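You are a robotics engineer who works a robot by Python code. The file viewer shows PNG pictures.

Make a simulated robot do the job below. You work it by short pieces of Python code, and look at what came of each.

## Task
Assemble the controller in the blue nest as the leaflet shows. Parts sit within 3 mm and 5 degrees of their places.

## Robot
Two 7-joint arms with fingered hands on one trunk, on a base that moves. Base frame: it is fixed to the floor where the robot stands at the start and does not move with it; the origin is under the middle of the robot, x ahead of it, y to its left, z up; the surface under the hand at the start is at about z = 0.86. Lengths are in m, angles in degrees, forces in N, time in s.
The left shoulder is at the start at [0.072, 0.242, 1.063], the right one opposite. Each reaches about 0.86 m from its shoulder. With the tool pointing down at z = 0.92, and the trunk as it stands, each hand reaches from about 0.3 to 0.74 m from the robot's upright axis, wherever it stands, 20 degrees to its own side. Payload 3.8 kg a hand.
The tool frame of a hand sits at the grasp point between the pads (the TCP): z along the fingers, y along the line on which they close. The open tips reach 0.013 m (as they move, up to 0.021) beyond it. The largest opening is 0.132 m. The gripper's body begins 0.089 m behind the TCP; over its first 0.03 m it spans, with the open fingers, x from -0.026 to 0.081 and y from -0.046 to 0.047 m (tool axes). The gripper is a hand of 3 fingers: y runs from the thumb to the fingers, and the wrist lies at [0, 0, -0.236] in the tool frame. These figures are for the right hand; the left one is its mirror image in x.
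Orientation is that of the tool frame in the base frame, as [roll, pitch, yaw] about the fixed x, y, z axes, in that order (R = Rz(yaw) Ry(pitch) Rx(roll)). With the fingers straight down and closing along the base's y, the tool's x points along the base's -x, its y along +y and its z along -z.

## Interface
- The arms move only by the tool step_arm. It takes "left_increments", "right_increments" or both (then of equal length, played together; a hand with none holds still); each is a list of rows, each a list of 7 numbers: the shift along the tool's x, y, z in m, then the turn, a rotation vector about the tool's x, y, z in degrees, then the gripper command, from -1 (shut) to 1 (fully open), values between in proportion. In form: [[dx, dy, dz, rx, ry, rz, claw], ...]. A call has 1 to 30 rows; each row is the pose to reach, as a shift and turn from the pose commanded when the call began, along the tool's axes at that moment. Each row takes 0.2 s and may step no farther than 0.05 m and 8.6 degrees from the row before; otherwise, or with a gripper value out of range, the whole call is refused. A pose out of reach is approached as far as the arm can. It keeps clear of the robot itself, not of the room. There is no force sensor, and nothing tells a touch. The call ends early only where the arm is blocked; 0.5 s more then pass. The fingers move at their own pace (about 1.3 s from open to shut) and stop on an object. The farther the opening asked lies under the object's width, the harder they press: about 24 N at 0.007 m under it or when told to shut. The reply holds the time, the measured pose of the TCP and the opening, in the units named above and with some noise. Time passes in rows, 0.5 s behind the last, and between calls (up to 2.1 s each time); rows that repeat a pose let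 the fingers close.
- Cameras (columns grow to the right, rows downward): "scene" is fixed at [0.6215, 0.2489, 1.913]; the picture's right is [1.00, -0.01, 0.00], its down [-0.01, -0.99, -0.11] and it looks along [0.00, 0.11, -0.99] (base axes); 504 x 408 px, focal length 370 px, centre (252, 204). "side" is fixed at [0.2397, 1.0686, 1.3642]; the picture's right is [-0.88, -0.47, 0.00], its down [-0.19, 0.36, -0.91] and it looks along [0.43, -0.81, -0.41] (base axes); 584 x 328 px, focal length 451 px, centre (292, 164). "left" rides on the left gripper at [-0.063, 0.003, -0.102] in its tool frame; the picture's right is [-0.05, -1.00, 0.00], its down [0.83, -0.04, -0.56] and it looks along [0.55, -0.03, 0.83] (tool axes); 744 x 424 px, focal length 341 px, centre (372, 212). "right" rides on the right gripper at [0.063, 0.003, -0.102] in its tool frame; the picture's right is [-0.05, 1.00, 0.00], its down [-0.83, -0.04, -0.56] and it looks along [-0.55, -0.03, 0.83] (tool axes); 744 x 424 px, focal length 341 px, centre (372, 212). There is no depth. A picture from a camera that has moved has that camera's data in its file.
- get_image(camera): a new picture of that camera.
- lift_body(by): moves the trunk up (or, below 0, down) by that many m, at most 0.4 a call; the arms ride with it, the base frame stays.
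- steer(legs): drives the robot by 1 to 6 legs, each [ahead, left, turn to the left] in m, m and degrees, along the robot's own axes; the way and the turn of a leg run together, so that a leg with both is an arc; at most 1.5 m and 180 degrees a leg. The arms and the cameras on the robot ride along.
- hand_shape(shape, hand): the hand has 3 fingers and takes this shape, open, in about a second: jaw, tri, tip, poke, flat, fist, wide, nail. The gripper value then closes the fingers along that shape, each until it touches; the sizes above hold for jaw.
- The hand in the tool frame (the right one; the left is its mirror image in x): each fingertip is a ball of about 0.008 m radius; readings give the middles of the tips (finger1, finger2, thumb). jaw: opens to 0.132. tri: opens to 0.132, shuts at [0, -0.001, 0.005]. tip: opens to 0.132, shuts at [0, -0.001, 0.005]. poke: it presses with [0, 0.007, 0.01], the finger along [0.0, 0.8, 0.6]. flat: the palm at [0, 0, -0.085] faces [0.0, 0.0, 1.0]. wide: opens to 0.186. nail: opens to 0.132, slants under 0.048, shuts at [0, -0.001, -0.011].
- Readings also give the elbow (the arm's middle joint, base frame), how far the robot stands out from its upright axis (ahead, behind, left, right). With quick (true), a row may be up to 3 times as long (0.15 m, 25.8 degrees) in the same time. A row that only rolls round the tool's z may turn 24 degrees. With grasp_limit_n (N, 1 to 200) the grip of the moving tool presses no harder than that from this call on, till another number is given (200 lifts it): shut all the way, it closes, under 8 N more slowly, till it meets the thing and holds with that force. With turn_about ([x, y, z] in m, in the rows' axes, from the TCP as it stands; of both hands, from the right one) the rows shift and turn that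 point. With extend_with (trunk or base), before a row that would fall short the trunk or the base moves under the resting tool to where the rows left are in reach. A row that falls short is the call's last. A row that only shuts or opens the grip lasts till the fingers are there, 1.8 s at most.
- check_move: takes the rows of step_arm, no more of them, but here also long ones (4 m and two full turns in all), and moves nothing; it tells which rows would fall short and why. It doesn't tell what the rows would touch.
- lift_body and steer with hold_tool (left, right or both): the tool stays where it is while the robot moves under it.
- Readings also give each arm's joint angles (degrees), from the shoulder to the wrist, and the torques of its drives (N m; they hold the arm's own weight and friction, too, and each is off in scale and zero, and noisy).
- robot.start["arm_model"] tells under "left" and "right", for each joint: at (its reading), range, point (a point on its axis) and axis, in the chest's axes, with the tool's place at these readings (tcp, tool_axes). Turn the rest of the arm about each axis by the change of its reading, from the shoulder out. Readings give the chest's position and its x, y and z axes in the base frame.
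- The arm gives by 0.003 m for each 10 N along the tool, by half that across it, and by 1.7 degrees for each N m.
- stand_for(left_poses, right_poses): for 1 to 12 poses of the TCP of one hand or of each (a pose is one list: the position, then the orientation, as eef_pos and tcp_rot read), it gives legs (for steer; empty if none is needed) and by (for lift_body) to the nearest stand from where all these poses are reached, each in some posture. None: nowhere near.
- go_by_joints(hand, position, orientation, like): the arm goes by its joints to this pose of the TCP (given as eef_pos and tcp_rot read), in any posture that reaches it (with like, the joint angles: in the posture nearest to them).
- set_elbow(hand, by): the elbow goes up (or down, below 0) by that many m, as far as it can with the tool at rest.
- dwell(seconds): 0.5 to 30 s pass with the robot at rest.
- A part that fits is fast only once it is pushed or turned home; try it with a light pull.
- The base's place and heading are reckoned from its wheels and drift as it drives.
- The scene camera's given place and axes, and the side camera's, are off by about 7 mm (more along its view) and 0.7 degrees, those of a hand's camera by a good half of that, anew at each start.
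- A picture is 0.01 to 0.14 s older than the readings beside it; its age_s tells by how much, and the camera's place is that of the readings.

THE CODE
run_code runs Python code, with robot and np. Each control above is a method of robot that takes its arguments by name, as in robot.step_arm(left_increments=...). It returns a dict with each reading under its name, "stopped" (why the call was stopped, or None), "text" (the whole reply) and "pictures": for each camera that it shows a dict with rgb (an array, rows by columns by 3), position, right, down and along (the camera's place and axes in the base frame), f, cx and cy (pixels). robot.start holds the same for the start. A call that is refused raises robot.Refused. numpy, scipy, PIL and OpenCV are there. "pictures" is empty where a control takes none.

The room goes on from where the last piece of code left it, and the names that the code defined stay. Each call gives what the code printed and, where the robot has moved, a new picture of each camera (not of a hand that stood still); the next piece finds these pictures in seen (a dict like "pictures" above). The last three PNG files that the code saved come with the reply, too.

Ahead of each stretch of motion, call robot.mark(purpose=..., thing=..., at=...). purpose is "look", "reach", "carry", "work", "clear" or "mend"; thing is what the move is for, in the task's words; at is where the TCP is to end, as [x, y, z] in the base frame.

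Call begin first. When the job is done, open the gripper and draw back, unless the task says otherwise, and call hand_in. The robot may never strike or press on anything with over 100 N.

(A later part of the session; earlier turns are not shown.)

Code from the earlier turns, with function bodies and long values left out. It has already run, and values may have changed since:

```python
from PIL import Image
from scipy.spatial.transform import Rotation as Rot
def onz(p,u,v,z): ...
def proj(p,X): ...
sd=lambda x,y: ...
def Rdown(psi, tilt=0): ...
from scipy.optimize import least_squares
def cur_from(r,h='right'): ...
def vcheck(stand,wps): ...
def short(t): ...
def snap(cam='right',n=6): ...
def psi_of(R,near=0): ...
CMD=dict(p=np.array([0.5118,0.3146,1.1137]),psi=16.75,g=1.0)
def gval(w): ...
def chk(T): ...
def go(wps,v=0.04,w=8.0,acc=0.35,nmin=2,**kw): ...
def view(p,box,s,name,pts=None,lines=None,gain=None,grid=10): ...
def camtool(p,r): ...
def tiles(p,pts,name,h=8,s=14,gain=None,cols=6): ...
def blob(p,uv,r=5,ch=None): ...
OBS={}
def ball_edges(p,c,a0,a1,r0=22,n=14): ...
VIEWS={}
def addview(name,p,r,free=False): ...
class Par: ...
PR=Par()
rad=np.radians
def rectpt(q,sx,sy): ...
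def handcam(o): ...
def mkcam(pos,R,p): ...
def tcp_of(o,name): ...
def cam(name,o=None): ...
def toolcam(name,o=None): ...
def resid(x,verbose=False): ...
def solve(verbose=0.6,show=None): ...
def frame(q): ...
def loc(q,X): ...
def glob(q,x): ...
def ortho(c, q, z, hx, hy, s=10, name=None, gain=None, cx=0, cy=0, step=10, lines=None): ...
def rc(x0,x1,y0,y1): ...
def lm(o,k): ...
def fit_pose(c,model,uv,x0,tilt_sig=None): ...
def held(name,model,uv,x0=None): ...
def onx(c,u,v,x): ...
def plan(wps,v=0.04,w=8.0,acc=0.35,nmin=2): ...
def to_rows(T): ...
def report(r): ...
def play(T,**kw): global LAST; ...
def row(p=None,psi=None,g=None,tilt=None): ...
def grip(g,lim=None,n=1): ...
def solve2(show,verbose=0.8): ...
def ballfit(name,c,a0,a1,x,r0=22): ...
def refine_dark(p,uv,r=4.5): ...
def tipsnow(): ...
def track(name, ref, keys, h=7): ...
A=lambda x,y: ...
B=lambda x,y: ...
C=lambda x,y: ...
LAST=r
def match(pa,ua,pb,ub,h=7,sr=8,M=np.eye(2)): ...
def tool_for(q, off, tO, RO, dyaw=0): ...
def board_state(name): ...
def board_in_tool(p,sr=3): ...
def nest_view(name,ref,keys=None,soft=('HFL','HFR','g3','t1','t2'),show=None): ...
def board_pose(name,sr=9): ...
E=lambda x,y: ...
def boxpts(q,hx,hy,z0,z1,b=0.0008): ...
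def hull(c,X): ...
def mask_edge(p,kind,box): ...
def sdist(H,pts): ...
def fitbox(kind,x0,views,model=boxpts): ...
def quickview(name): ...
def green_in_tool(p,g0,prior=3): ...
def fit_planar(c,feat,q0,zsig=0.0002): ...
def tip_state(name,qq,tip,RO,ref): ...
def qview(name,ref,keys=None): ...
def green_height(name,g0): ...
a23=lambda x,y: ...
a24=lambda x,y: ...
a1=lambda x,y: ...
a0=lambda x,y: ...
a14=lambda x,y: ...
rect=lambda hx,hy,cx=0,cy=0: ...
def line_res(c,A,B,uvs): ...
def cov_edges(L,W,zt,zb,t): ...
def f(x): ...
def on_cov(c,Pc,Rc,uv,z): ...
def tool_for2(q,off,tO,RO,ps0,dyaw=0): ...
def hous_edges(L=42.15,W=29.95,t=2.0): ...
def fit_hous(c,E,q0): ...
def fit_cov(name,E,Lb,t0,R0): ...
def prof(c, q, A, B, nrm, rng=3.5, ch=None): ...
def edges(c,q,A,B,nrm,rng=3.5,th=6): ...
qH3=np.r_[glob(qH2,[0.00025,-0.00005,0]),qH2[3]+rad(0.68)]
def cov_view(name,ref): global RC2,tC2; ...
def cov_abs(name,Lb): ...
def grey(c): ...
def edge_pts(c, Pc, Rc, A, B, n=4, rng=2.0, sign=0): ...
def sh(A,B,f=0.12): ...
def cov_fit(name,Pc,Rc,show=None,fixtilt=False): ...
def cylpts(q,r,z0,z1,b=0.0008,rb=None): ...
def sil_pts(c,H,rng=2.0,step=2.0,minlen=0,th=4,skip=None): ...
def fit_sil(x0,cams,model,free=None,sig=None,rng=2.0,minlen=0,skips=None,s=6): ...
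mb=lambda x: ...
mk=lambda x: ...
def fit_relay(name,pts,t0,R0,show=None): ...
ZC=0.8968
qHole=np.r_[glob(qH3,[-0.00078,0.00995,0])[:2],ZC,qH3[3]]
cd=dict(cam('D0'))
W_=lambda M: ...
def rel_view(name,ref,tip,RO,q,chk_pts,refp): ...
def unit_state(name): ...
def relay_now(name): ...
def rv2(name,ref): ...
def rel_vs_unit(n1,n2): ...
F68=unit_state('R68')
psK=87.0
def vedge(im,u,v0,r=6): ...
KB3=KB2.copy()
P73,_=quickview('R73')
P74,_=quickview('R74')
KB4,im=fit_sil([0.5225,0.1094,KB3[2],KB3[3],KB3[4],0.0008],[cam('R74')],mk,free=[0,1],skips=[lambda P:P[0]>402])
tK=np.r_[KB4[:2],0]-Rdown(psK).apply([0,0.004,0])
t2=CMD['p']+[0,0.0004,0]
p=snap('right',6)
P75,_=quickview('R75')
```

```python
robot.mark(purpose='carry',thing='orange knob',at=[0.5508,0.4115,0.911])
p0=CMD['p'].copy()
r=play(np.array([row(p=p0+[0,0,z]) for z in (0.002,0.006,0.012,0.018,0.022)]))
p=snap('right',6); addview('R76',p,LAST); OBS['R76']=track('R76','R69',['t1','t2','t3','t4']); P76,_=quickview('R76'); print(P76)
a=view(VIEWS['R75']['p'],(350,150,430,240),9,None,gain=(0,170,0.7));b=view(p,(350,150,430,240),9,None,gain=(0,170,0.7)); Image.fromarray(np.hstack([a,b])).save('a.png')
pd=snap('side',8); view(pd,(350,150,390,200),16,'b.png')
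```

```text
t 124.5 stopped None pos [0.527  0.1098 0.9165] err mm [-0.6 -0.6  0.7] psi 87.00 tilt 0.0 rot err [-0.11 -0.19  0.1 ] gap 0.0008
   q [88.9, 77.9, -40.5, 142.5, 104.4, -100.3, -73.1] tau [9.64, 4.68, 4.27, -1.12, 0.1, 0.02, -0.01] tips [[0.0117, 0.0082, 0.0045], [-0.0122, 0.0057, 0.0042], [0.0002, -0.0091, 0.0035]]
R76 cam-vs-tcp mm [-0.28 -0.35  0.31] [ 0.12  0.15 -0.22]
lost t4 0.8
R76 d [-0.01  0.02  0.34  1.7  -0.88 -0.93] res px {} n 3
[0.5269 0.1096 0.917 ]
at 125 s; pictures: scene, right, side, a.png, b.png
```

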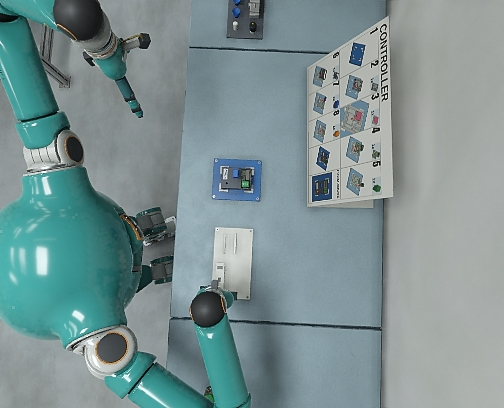

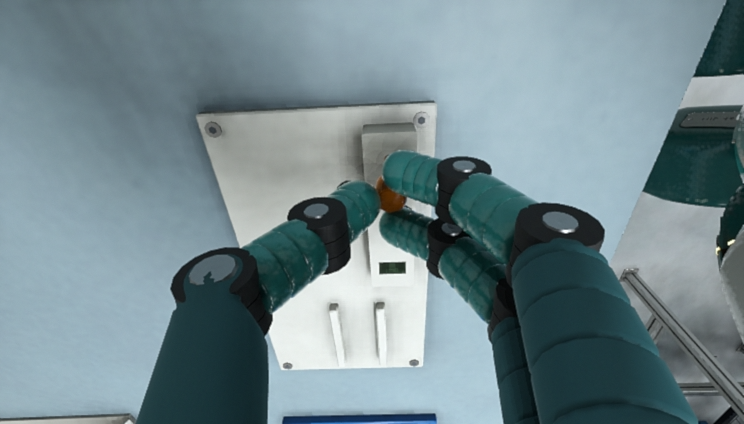

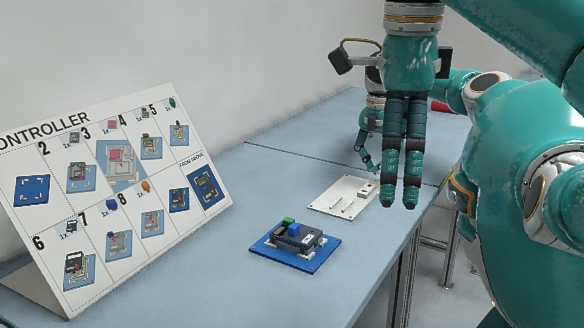

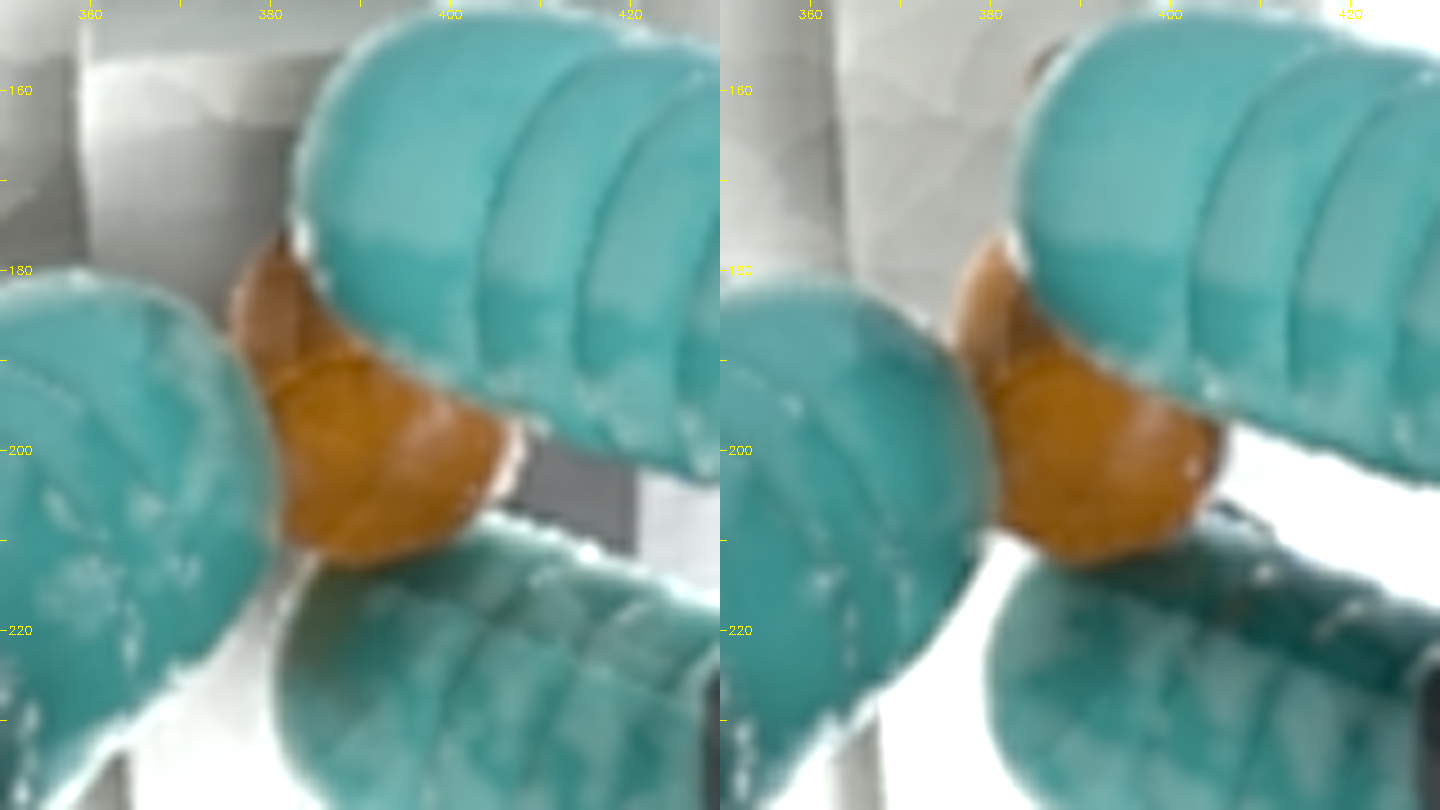

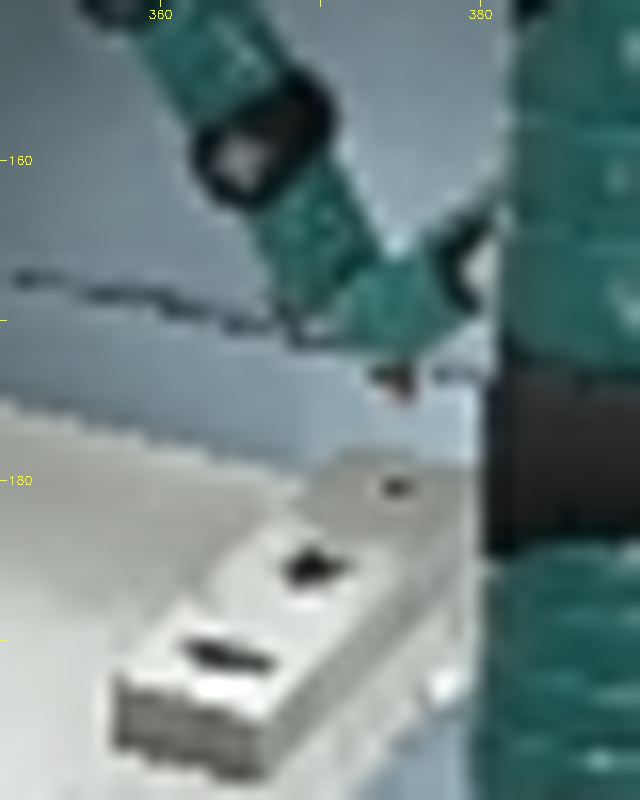

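```python
HK=0.0102
MK=cylpts([0,0,0,0],0.00603,0,HK,0.0008)
P,Rr=tcp_of(PR.v,'R75'); tKn=Rr.inv().apply(np.array([0.5226,0.1094,0.8798])-P); RKn=Rr.inv()*Rot.from_euler('z',qH3[3]); print(tKn*1000)
def fit_knob(name,pts,t0,R0,show=None,tsig=(0.0007,0.0007,0.0003),rsig=2.5):
    c=toolcam(name); sc=np.r_[[1e-3]*3,[0.01]*2]
    def f(y):
        x=(y-1)*sc
        return np.r_[sdist(hull(c,(R0*Rot.from_rotvec([x[3],x[4],0])).apply(MK)+t0+x[:3]),np.array(pts))/0.4,x[:3]/tsig,x[3:]/rad(rsig)]
    s=least_squares(f,np.ones(5),diff_step=0.02); x=(s.x-1)*sc
    t,R=t0+x[:3],R0*Rot.from_rotvec([x[3],x[4],0])
    print('shift',np.round(x[:3]*1000,2),np.round(np.degrees(x[3:]),2),np.round(s.fun[:-5]*.4,1),'tip',np.round((t+R.apply([0,0,-0.009]))*1000,2))
    if show: view(c,(360,160,420,225),14,show,gain=(0,200,0.7),lines=[hull(c,R.apply(MK)+t)],pts=pts)
    return t,R
KP=[(381,176.5),(378.3,180),(376.3,184),(375.8,187),(384,210.8),(389,212.9),(395,212.6),(401,209.7),(406.6,198),(406.2,202),(404.5,205.5)]
tK2,RK2=fit_knob('R76',KP,tKn,RKn,'a.png')
# same outline points on the untouched knob, to see the bias of such picks
view(VIEWS['R74']['p'],(360,160,420,225),14,'b.png',gain=(0,200,0.7),lines=[hull(cam('R74'),mk(KB4))])
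pk=VIEWS['R68']['p']; view(pk,(425,98,465,134),20,'c.png',gain=(0,200,0.8))
```

```text
[ 0.308   3.8641 14.105 ]
shift [-0.3  -0.17  0.03] [1.16 4.39] [ 0.1 -0.3 -0.   0.  -0.6  0.2  0.3  0.1 -0.2 -0.1 -0.3] tip [-0.17  4.4  23.11]
at 125 s; pictures: a.png, b.png, c.png
```

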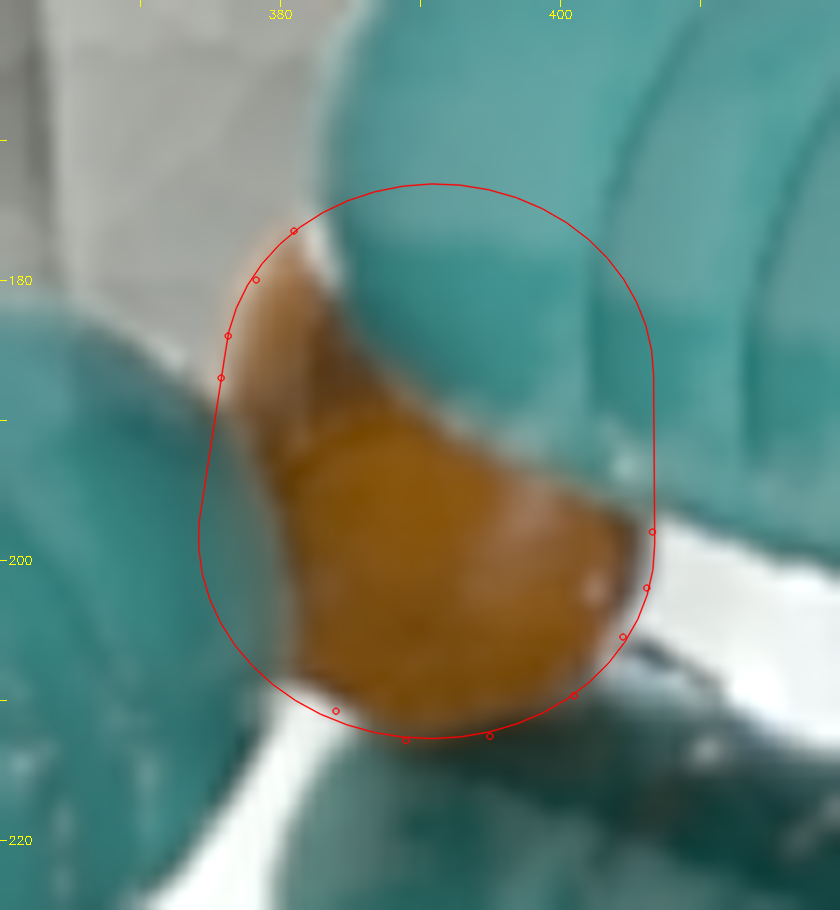

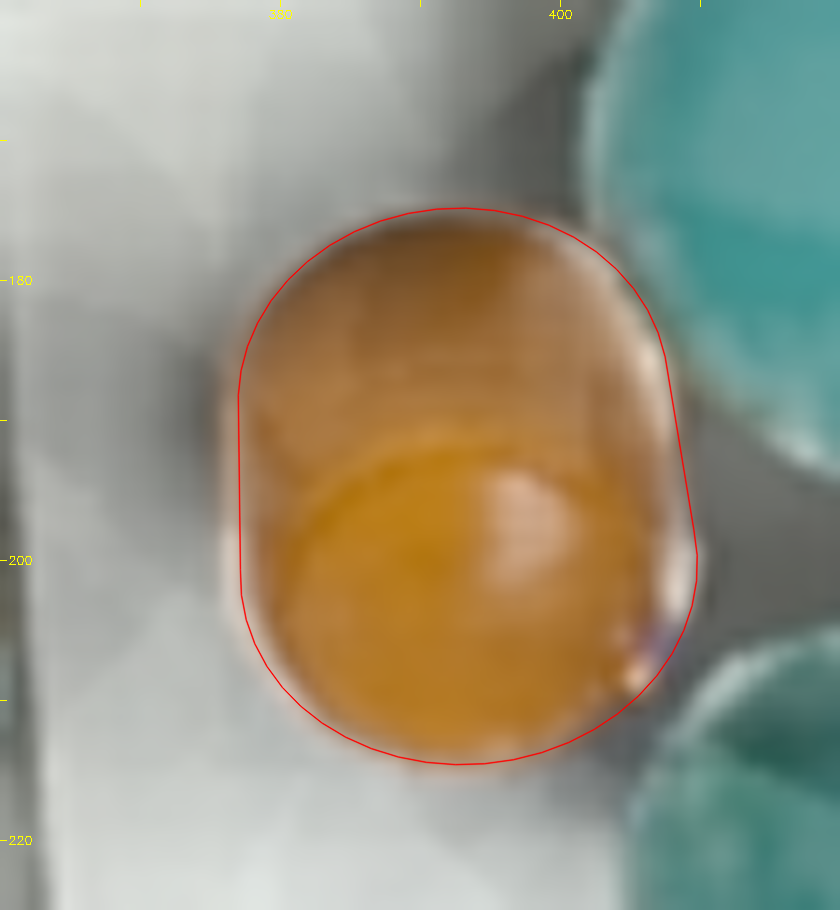

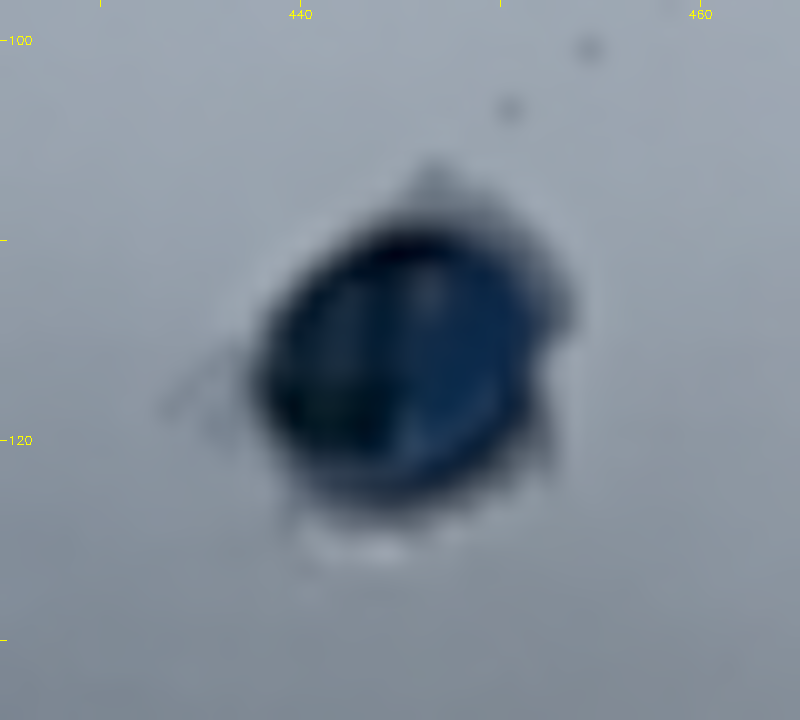

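```python
c68=cam('R68'); hK=onz(c68,445.0,116.4,ZC-0.0006); print(hK,F68(np.r_[lm(PR.v,'c_kh'),0])[:3])
# freeze the unit's marks where they are now
for k in ('kh','lFR','lNR','s1','s2','s3'): PR.v['c_'+k]=F68(np.r_[lm(PR.v,'c_'+k),0])[:3]
qHole=F68(qHole)
qK=np.r_[hK[:2],ZC,qH3[3]]
tipK=np.array([0.0,0.0042,0.0231])
pf=qK[:3]-Rdown(psK).apply(tipK); print(pf)
robot.mark(purpose='carry',thing='orange knob',at=(pf+[0,0,-0.009]).round(4).tolist())
p0=CMD['p'].copy()
r=go([(p0+[0.002,0.016,0.018],psK,-1),(np.array([0.539,0.26,0.948]),psK,-1),(pf+[-0.001,-0.014,0.022],psK,-1),(pf+[0,-0.001,0.012],psK,-1)],v=0.028,acc=0.22)
p=snap('right',6); addview('R77',p,LAST)
OBS['R77']=track('R77','R58',['g3','g4','n2','c_s1','c_s2','c_s3','c_lFR','c_lNR']); print(list(OBS['R77'])); quickview('R77')
e,rv=tip_state('R77',qK,tipK,RK2,np.zeros(3))
view(p,(170,70,520,290),4,'a.png',gain=(0,220,0.8),pts=list(OBS['R77'].values()))
pd=snap('side',12); view(pd,(285,200,335,250),16,'b.png',gain=(0,200,0.7))
```

```text
[0.5464 0.4116 0.8962] [0.5465 0.4114 0.8968]
[0.5506 0.4114 0.9199]
15 rows
t 128.0 stopped None pos [0.5473 0.4109 0.9338] err mm [-3.3  0.5  1.9] psi 87.00 tilt 0.0 rot err [-0.11 -0.19  0.1 ] gap 0.0008
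   q [119.9, 27.4, -67.1, 91.1, 95.6, -98.2, -69.8] tau [15.63, 3.32, 5.97, -0.45, -0.06, 0.16, 0.03] tips [[0.0117, 0.0082, 0.0045], [-0.0122, 0.0057, 0.0042], [0.0002, -0.0091, 0.0035]]
R77 cam-vs-tcp mm [-0.84  1.47  0.28] [ 0.    0.2  -0.06]
lost n2 0.27
lost c_s1 0.78
lost c_s2 0.78
lost c_lFR 0.77
lost c_lNR 0.33
['g3', 'g4', 'c_s3']
R77 d [ 0.38 -0.17  0.01  0.09 -0.04 -1.19] res px {} n 3
tcp [0.5473 0.4115 0.934 ] cmd [0.5506 0.4104 0.9319] tip vs hole [-3.29 -0.13 14.05] rot [1.08 4.37 0.06]
at 128 s; pictures: scene, right, side, a.png, b.png
```

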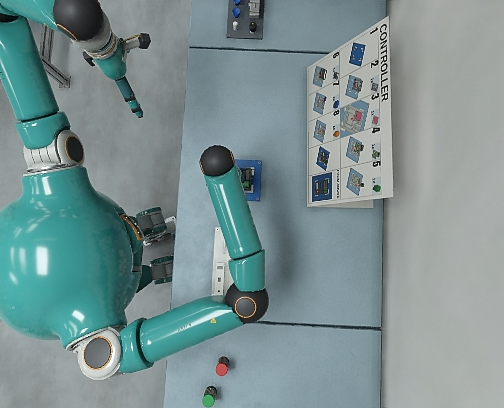

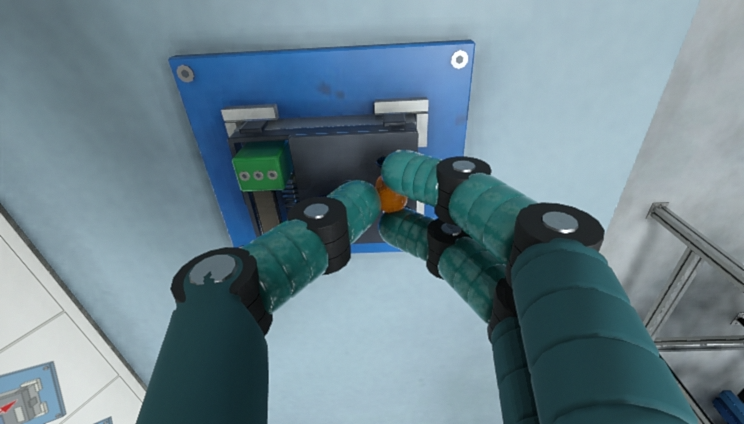

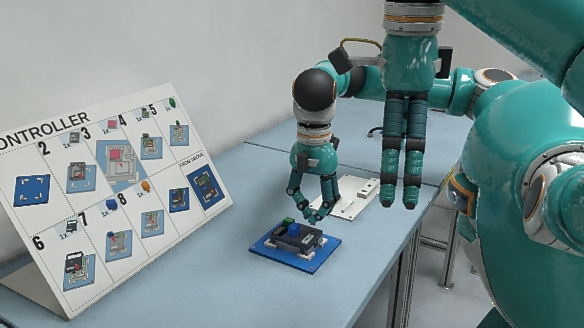

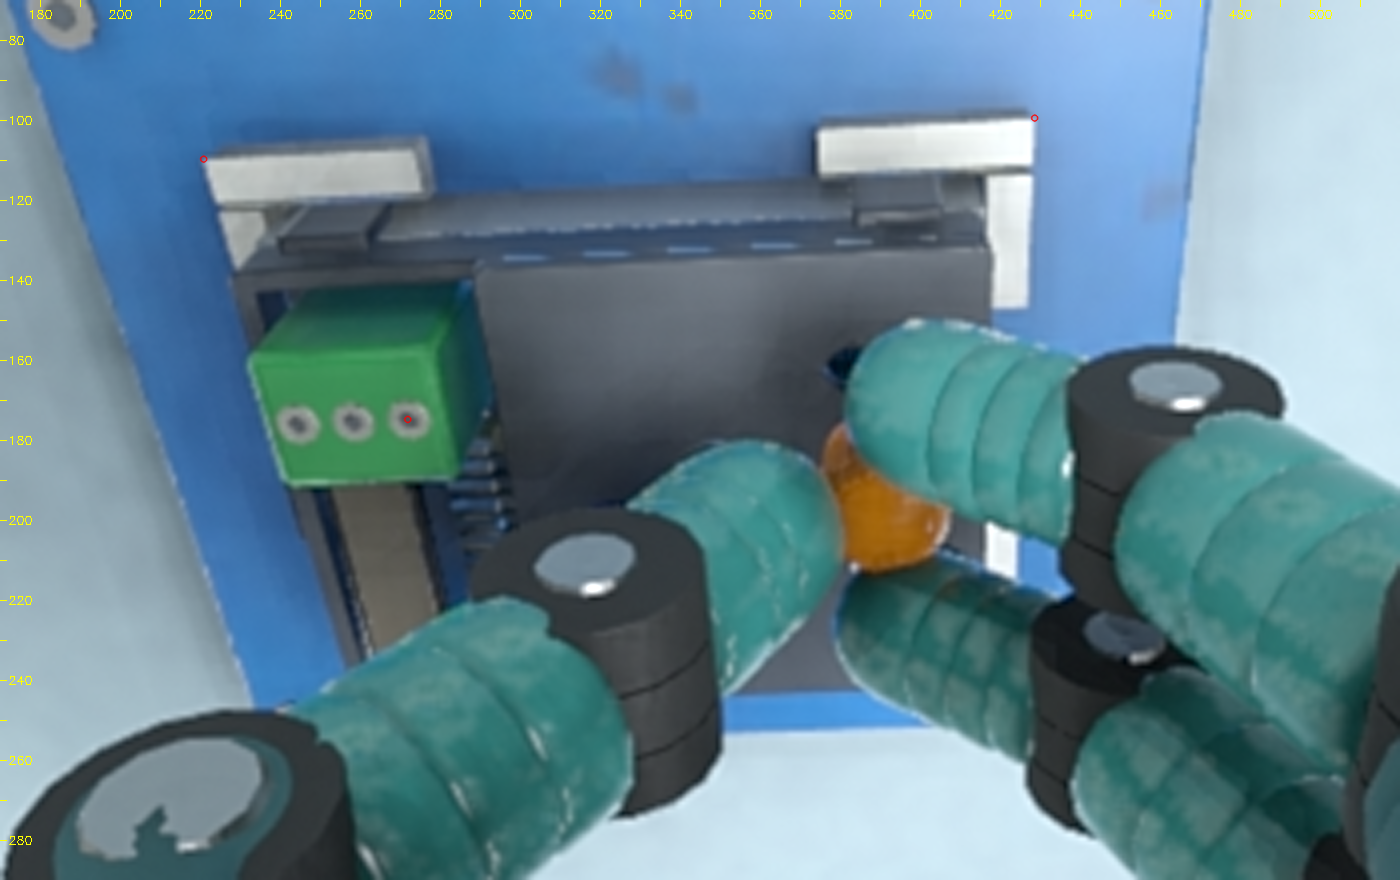

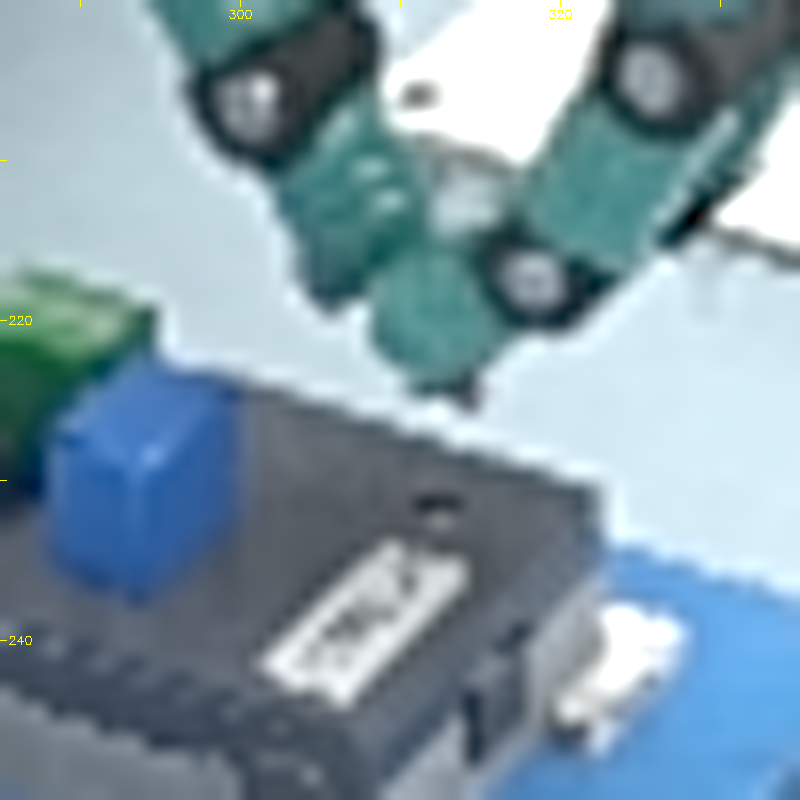

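```python
c=cam('R77')
for k,r_ in (('n3',4.5),('n4',4.5),('c_s1',2.5),('c_s2',2.5),('c_s3',2.5)): OBS['R77'][k]=refine_dark(p,proj(c,lm(PR.v,k)),r_)
quickview('R77'); c=cam('R77'); print({k:np.round(proj(c,lm(PR.v,k))-u,2).tolist() for k,u in OBS['R77'].items()})
e,rv=tip_state('R77',qK,tipK,RK2,np.zeros(3))
a=np.linspace(0,2*np.pi,40); ring=lambda C,r:C+np.c_[r*np.cos(a),r*np.sin(a),0*a]
ct=toolcam('R77')
view(p,(360,148,420,222),13,'a.png',gain=(0,200,0.7),lines=[proj(c,ring(hK,0.0024)),hull(ct,RK2.apply(MK)+tK2)])
view(p,(360,148,420,222),13,'c.png',gain=(0,200,0.7))
P,Rr=tcp_of(PR.v,'R77'); W_=lambda M:P+Rr.apply(RK2.apply(M)+tK2)
a_=view(pd,(300,212,326,238),26,None,gain=(10,220,0.9),grid=0); b_=view(pd,(300,212,326,238),26,None,gain=(10,220,0.9),lines=[hull(cd,W_(MK)),hull(cd,W_(cylpts([0,0,0,0],0.0021,-0.009,0,0.0001))),proj(cd,ring(hK,0.0024))],grid=0)
Image.fromarray(np.hstack([a_,b_])).save('b.png')
```

```text
R77 d [ 0.37 -0.24  0.05  0.25 -0.03 -1.27] res px {} n 7
{'g3': [-0.04, 0.06], 'g4': [-0.01, 0.31], 'c_s3': [-0.02, -0.18], 'n3': [-0.07, 0.02], 'n4': [0.08, -0.04], 'c_s1': [-0.15, -0.01], 'c_s2': [0.16, -0.13]}
tcp [0.5472 0.4114 0.934 ] cmd [0.5506 0.4104 0.9319] tip vs hole [-3.3  -0.2  14.09] rot [1.08 4.37 0.05]
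at 128 s; pictures: a.png, c.png, b.png
```

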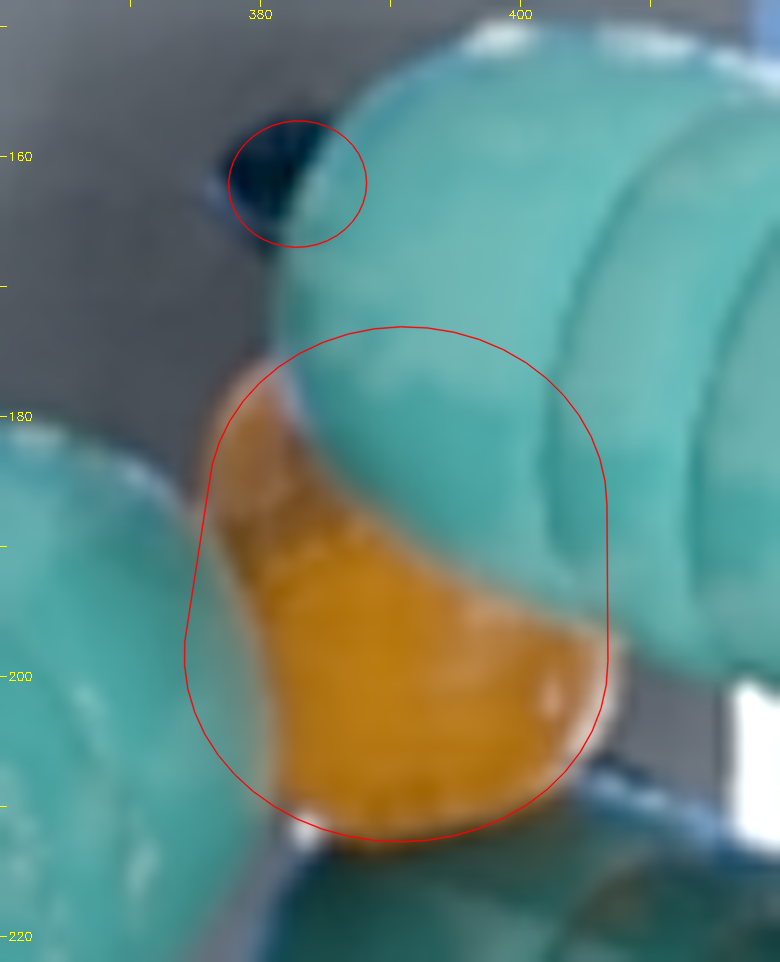

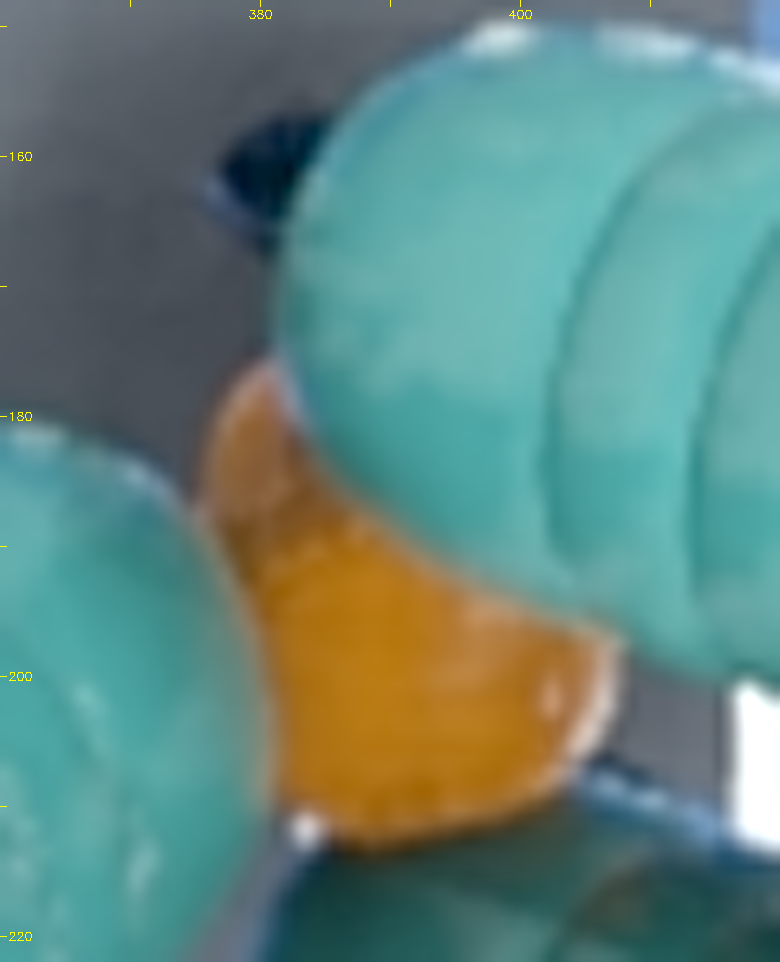

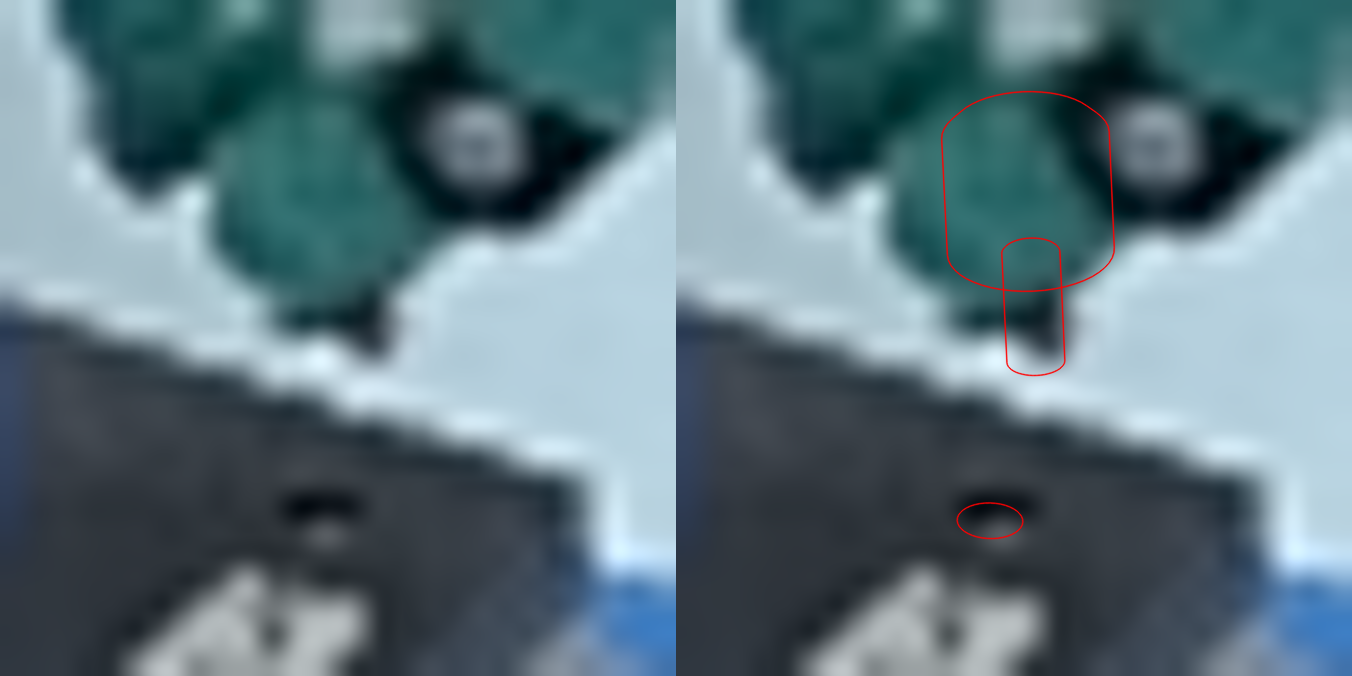

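```python
KP=[(380,175.9),(376.9,179.5),(375.4,184),(375.2,187),(386,212.4),(389,213.0),(395,212.3),(401,210.0),(407.5,198),(407.1,202),(405,206.2)]
tK3,RK3=fit_knob('R77',KP,tKn,RKn,None)
tipK=0.7*(tK3+RK3.apply([0,0,-0.009]))+0.3*np.array([0.0003,0.0039,0.0231]); print(tipK*1000)
e,rv=tip_state('R77',qK,tipK,RK3,np.zeros(3))
# expect the usual small error again once the arm has settled
des=tcp_of(PR.v,'R77')[0]-Rot.from_euler('z',qK[3]).apply([e[0],e[1],0]); print('des',des)
tg=np.r_[des[:2]+[0.0013,0.0],CMD['p'][2]-0.009]; p0=CMD['p'].copy()
r=play(np.array([row(p=p0+(tg-p0)*np.array([a,a,b])) for a,b in ((0.5,0.2),(0.9,0.55),(1,0.85),(1,1))]))
def kview(name,ref):
    p=snap('right',6); addview(name,p,LAST); OBS[name]=track(name,ref,list(OBS[ref])); F=unit_state(name)
    print('knob px',[np.round(match(VIEWS['R77']['p'],u,p,u,h=4,sr=4)[0]-u,2).tolist() for u in [(377,181),(405,202),(388,211)]])
    return p,tip_state(name,F(qK),tipK,RK3,np.zeros(3))
p,(e,rv)=kview('R78','R77')
```

```text
shift [ 0.07 -0.55 -0.1 ] [-2.16  0.36] [ 0.5  0.3 -0.2 -0.2  0.2  0.3 -0.   0.1  0.1  0.   0. ] tip [ 0.72  3.38 23.  ]
[ 0.5908  3.535  23.0306]
tcp [0.5472 0.4114 0.934 ] cmd [0.5506 0.4104 0.9319] tip vs hole [-2.64 -0.79 14.16] rot [-2.24  0.34  0.05]
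des [0.5499 0.4121 0.934 ]
t 129.3 stopped None pos [0.5505 0.4123 0.9237] err mm [-0.7  0.2  0.8] psi 87.00 tilt 0.0 rot err [-0.11 -0.09  0.1 ] gap 0.0008
   q [118.9, 27.4, -67.6, 91.1, 94.6, -97.5, -70.2] tau [16.58, 2.86, 6.0, -0.44, 0.05, 0.01, -0.04] tips [[0.0117, 0.0082, 0.0045], [-0.0122, 0.0057, 0.0042], [0.0002, -0.0091, 0.0035]]
R78 cam-vs-tcp mm [-0.14 -0.28  0.55] [-0.02  0.14 -0.22]
R78 unit shift mm [0.15 0.29] yaw -0.33 rms 0.12
knob px [[0.0, 0.17], [0.5, -0.67], [0.0, 0.0]]
tcp [0.5501 0.4116 0.9242] cmd [0.5512 0.4121 0.9229] tip vs hole [ 0.17 -0.92  4.42] rot [-2.28  0.41  0.35]
at 129 s; pictures: scene, right, side
```

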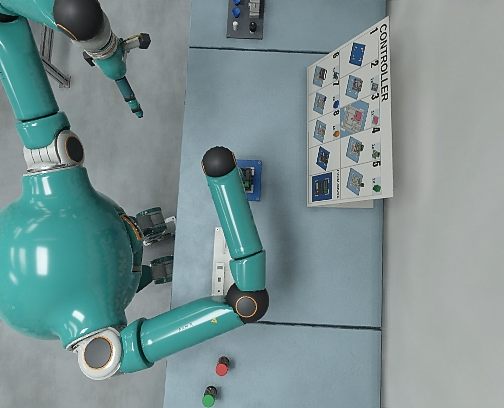

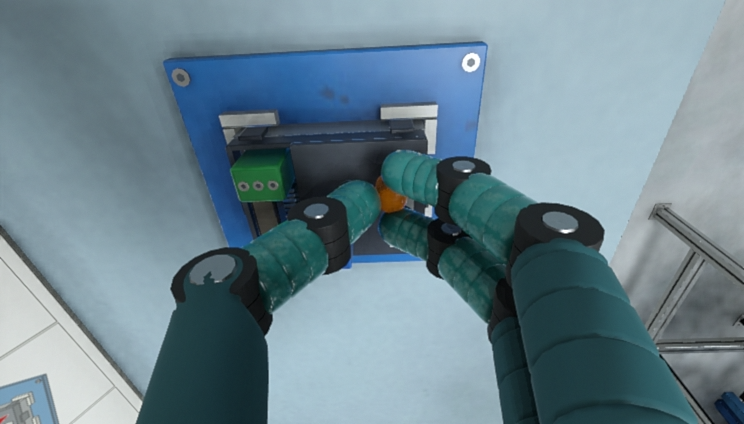

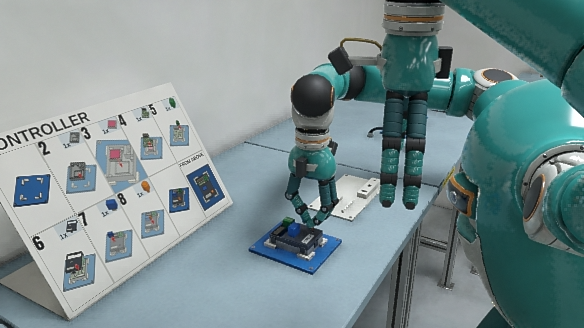

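```python
tipK=np.array([0.00045,0.0037,0.0230])
def kview(name,ref):
    p=snap('right',6); addview(name,p,LAST); OBS[name]=track(name,ref,list(OBS[ref])); quickview(name)
    print('knob px',[np.round(match(VIEWS['R77']['p'],u,p,u,h=4,sr=4)[0]-u,2).tolist() for u in [(377,181),(405,202),(388,211)]])
    return p,tip_state(name,qK,tipK,RK3,np.zeros(3))
quickview('R78'); e,rv=tip_state('R78',qK,tipK,RK3,np.zeros(3))
p0=CMD['p'].copy(); d=np.array([0,0.0002,0])
r=play(np.array([row(p=p0+d+[0,0,-z]) for z in (0.0013,0.0026,0.0036)]))
p,(e,rv)=kview('R79','R78')
view(p,(360,148,420,222),11,'a.png',gain=(0,200,0.7))
```

```text
R78 d [-0.27 -0.59  0.18  0.04  0.14 -0.7 ] res px {} n 7
tcp [0.5502 0.4116 0.9242] cmd [0.5512 0.4121 0.9229] tip vs hole [ 0.07 -0.35  4.35] rot [-2.26  0.42  0.01]
t 130.1 stopped None pos [0.5502 0.4123 0.92  ] err mm [-1.   0.   0.7] psi 87.00 tilt 0.0 rot err [-0.11 -0.09  0.1 ] gap 0.0008
   q [118.6, 27.1, -67.8, 91.1, 94.2, -97.2, -70.1] tau [16.68, 3.32, 5.89, -0.38, 0.13, -0.01, -0.01] tips [[0.0117, 0.0082, 0.0045], [-0.0122, 0.0057, 0.0042], [0.0002, -0.0091, 0.0035]]
R79 cam-vs-tcp mm [-1.37  1.29  0.56] [ 0.07  0.08 -0.09]
R79 d [-0.14 -0.31 -0.09  0.39  0.54 -1.1 ] res px {} n 7
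knob px [[0.17, 0.0], [0.33, -0.33], [0.67, -0.17]]
tcp [0.5494 0.4126 0.9202] cmd [0.5512 0.4123 0.9193] tip vs hole [-0.77  0.71  0.39] rot [-2.2   0.41  0.05]
at 130 s; pictures: scene, right, side, a.png
```

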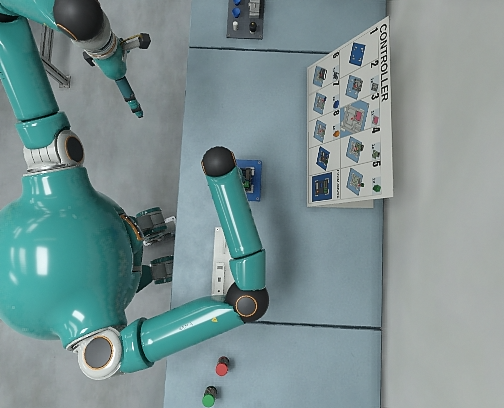

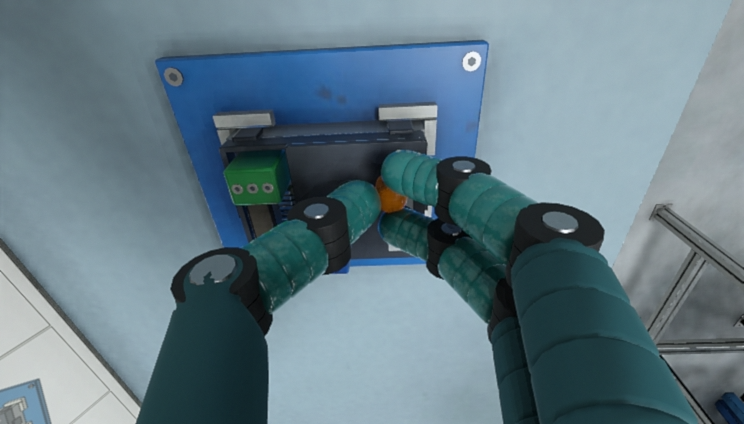

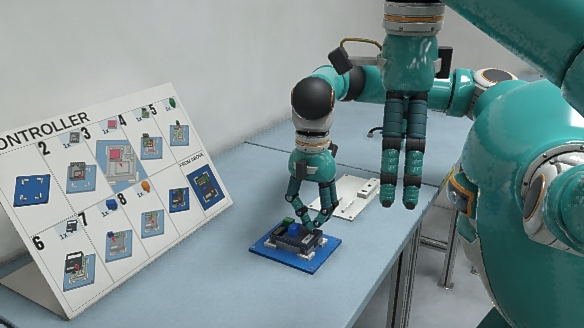

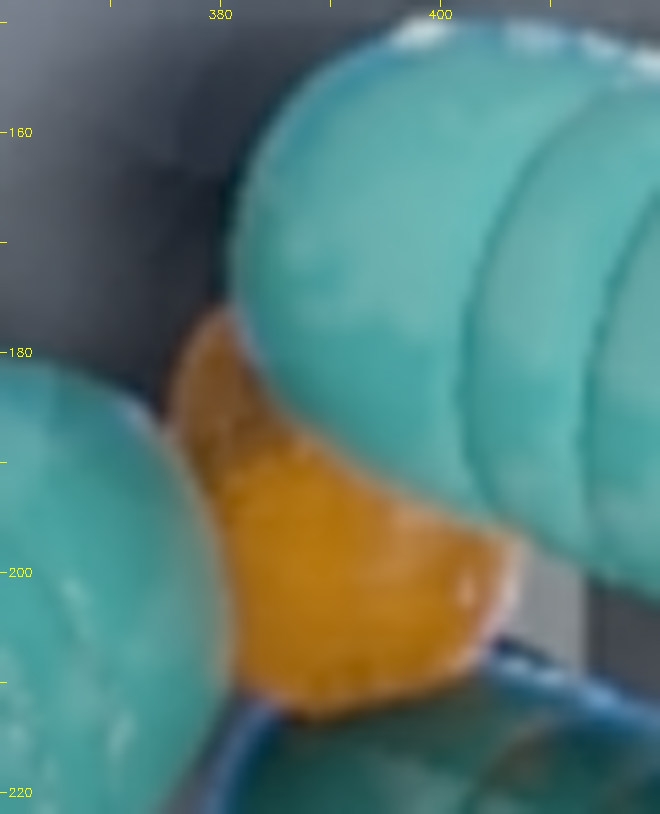

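```python
p0=CMD['p'].copy(); d=np.array([0.0004,-0.0004,0])
r=play(np.array([row(p=p0+d+[0,0,-z]) for z in (0.0002,0.001)]))
p,(e,rv)=kview('R80','R79')
view(p,(360,148,420,222),11,'a.png',gain=(0,200,0.7))
```

```text
t 130.8 stopped None pos [0.5505 0.4124 0.9188] err mm [-1.1  0.5  0.5] psi 87.00 tilt 0.0 rot err [-0.11 -0.19  0.1 ] gap 0.0008
   q [118.4, 27.3, -67.8, 91.3, 94.1, -97.2, -70.1] tau [15.82, 3.66, 5.75, 0.1, 0.06, 0.11, 0.05] tips [[0.0117, 0.0082, 0.0045], [-0.0122, 0.0057, 0.0042], [0.0002, -0.0091, 0.0035]]
R80 cam-vs-tcp mm [-1.71  0.78  1.66] [ 0.07  0.19 -0.17]
R80 d [ 0.14 -1.05  0.01  0.2   0.51 -0.11] res px {} n 7
knob px [[0.17, 0.33], [0.17, -0.5], [4.0, -0.17]]
tcp [0.5498 0.4117 0.9196] cmd [0.5516 0.4119 0.9183] tip vs hole [-0.3  -0.17 -0.17] rot [-2.21  0.37  0.06]
at 131 s; pictures: scene, side, a.png
```

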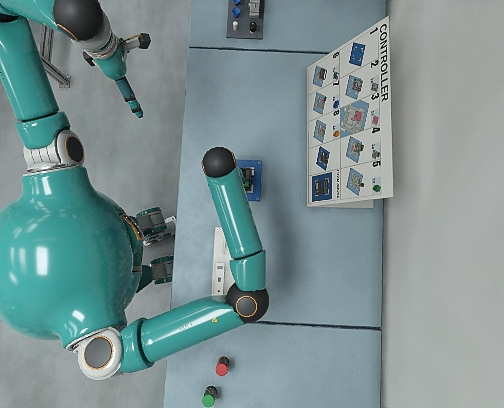

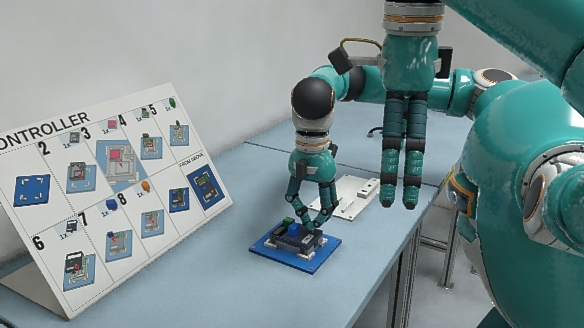

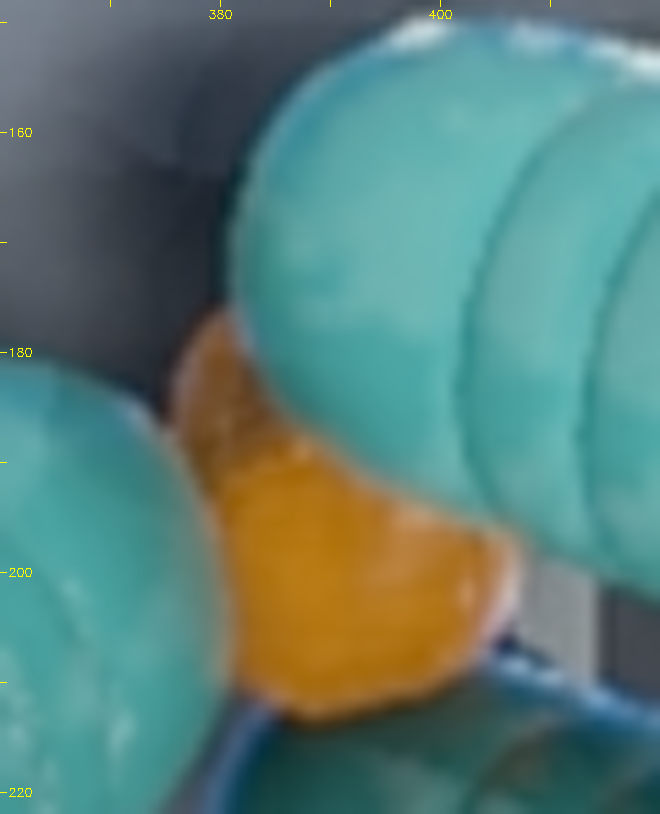

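```python
robot.mark(purpose='work',thing='orange knob',at=[0.5501,0.4118,0.910])
p0=CMD['p'].copy(); d=np.array([0.00015,0,0])
r=play(np.array([row(p=p0+d+[0,0,-z]) for z in (0.0008,0.0017,0.0026,0.0035)]))
p,(e,rv)=kview('R81','R80')
view(p,(360,148,420,222),11,'a.png',gain=(0,200,0.7))
```

```text
t 131.9 stopped None pos [0.5515 0.4116 0.9144] err mm [-0.3 -0.3 -0.4] psi 87.00 tilt 0.0 rot err [-0.11 -0.19  0.1 ] gap 0.0008
   q [118.1, 27.3, -68.0, 91.3, 93.8, -97.0, -70.2] tau [15.88, 2.88, 5.64, 0.2, 0.08, 0.11, 0.05] tips [[0.0117, 0.0082, 0.0045], [-0.0122, 0.0057, 0.0042], [0.0002, -0.0091, 0.0035]]
R81 cam-vs-tcp mm [-0.2   1.31  1.82] [ 0.03  0.17 -0.14]
R81 d [-0.54 -0.51  0.89  0.19  0.57 -0.83] res px {} n 7
knob px [[0.0, 0.17], [-0.17, -0.33], [0.33, -0.17]]
tcp [0.5509 0.4117 0.9162] cmd [0.5518 0.4119 0.9148] tip vs hole [ 0.78 -0.13 -3.61] rot [-2.23  0.36  0.04]
at 132 s; pictures: scene, right, side, a.png
```

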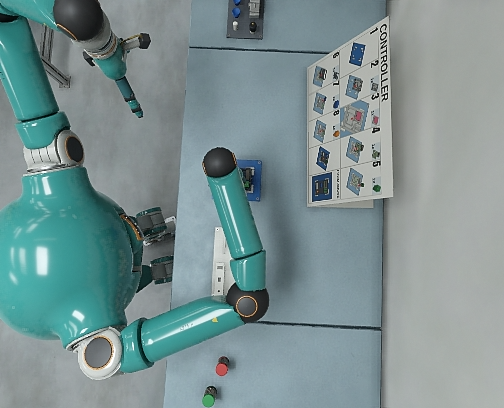

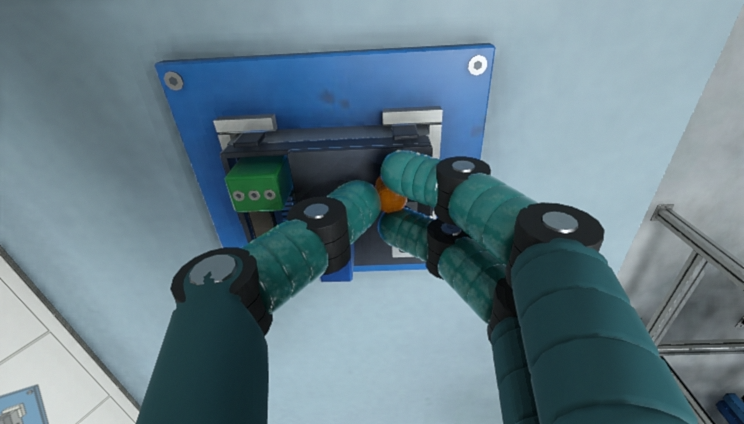

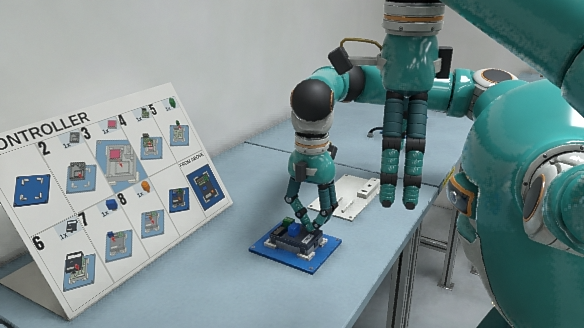

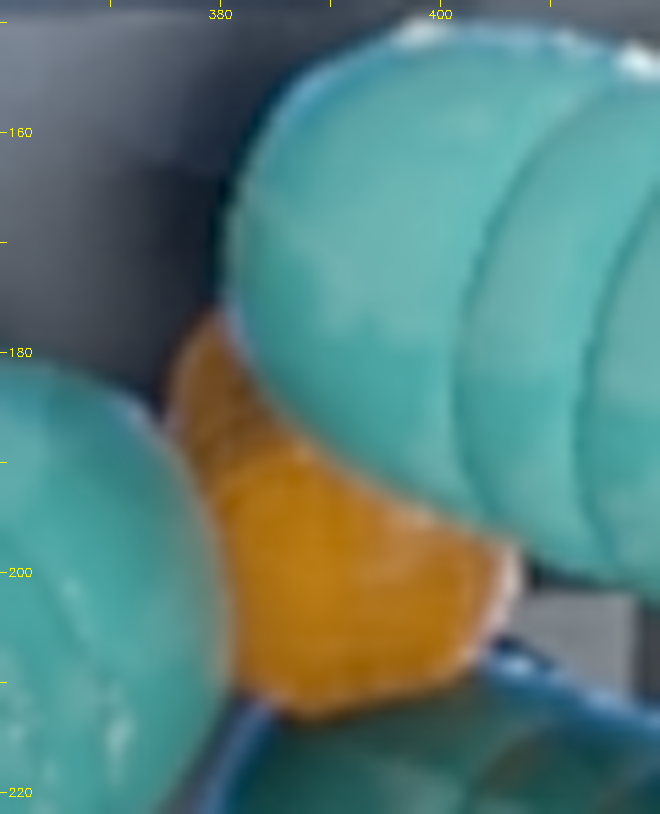

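```python
F=unit_state('R81')
p0=CMD['p'].copy(); d=np.array([-0.0003,0,0])
r=play(np.array([row(p=p0+d+[0,0,-z]) for z in (0.0012,0.0026,0.004,0.0052,0.006)]))
p,(e,rv)=kview('R82','R81')
a=view(VIEWS['R81']['p'],(360,148,420,222),11,None,gain=(0,200,0.7));b=view(p,(360,148,420,222),11,None,gain=(0,200,0.7)); Image.fromarray(np.hstack([a,b])).save('a.png')
```

```text
R81 unit shift mm [0.1 0.3] yaw -0.38 rms 0.08
t 133.2 stopped None pos [0.5508 0.412  0.9111] err mm [-0.7  0.1  2.3] psi 87.00 tilt 0.0 rot err [-0.11 -0.19  0.1 ] gap 0.0009
   q [119.6, 27.9, -69.6, 91.8, 94.9, -95.6, -70.0] tau [14.36, 2.79, 4.81, 0.14, -0.08, 0.19, 0.07] tips [[0.0117, 0.0082, 0.0045], [-0.0122, 0.0057, 0.0042], [0.0002, -0.0091, 0.0035]]
R82 cam-vs-tcp mm [-0.12  0.17 -0.88] [ 0.12  0.13 -0.14]
R82 d [-0.58 -0.61  0.15 -0.11  0.35 -0.12] res px {} n 7
knob px [[4.0, -4.0], [0.83, -1.33], [0.67, 0.33]]
tcp [0.5502 0.4115 0.9108] cmd [0.5515 0.4119 0.9088] tip vs hole [ 0.1  -0.41 -9.  ] rot [-2.2   0.33  0.08]
at 133 s; pictures: scene, right, side, a.png
```

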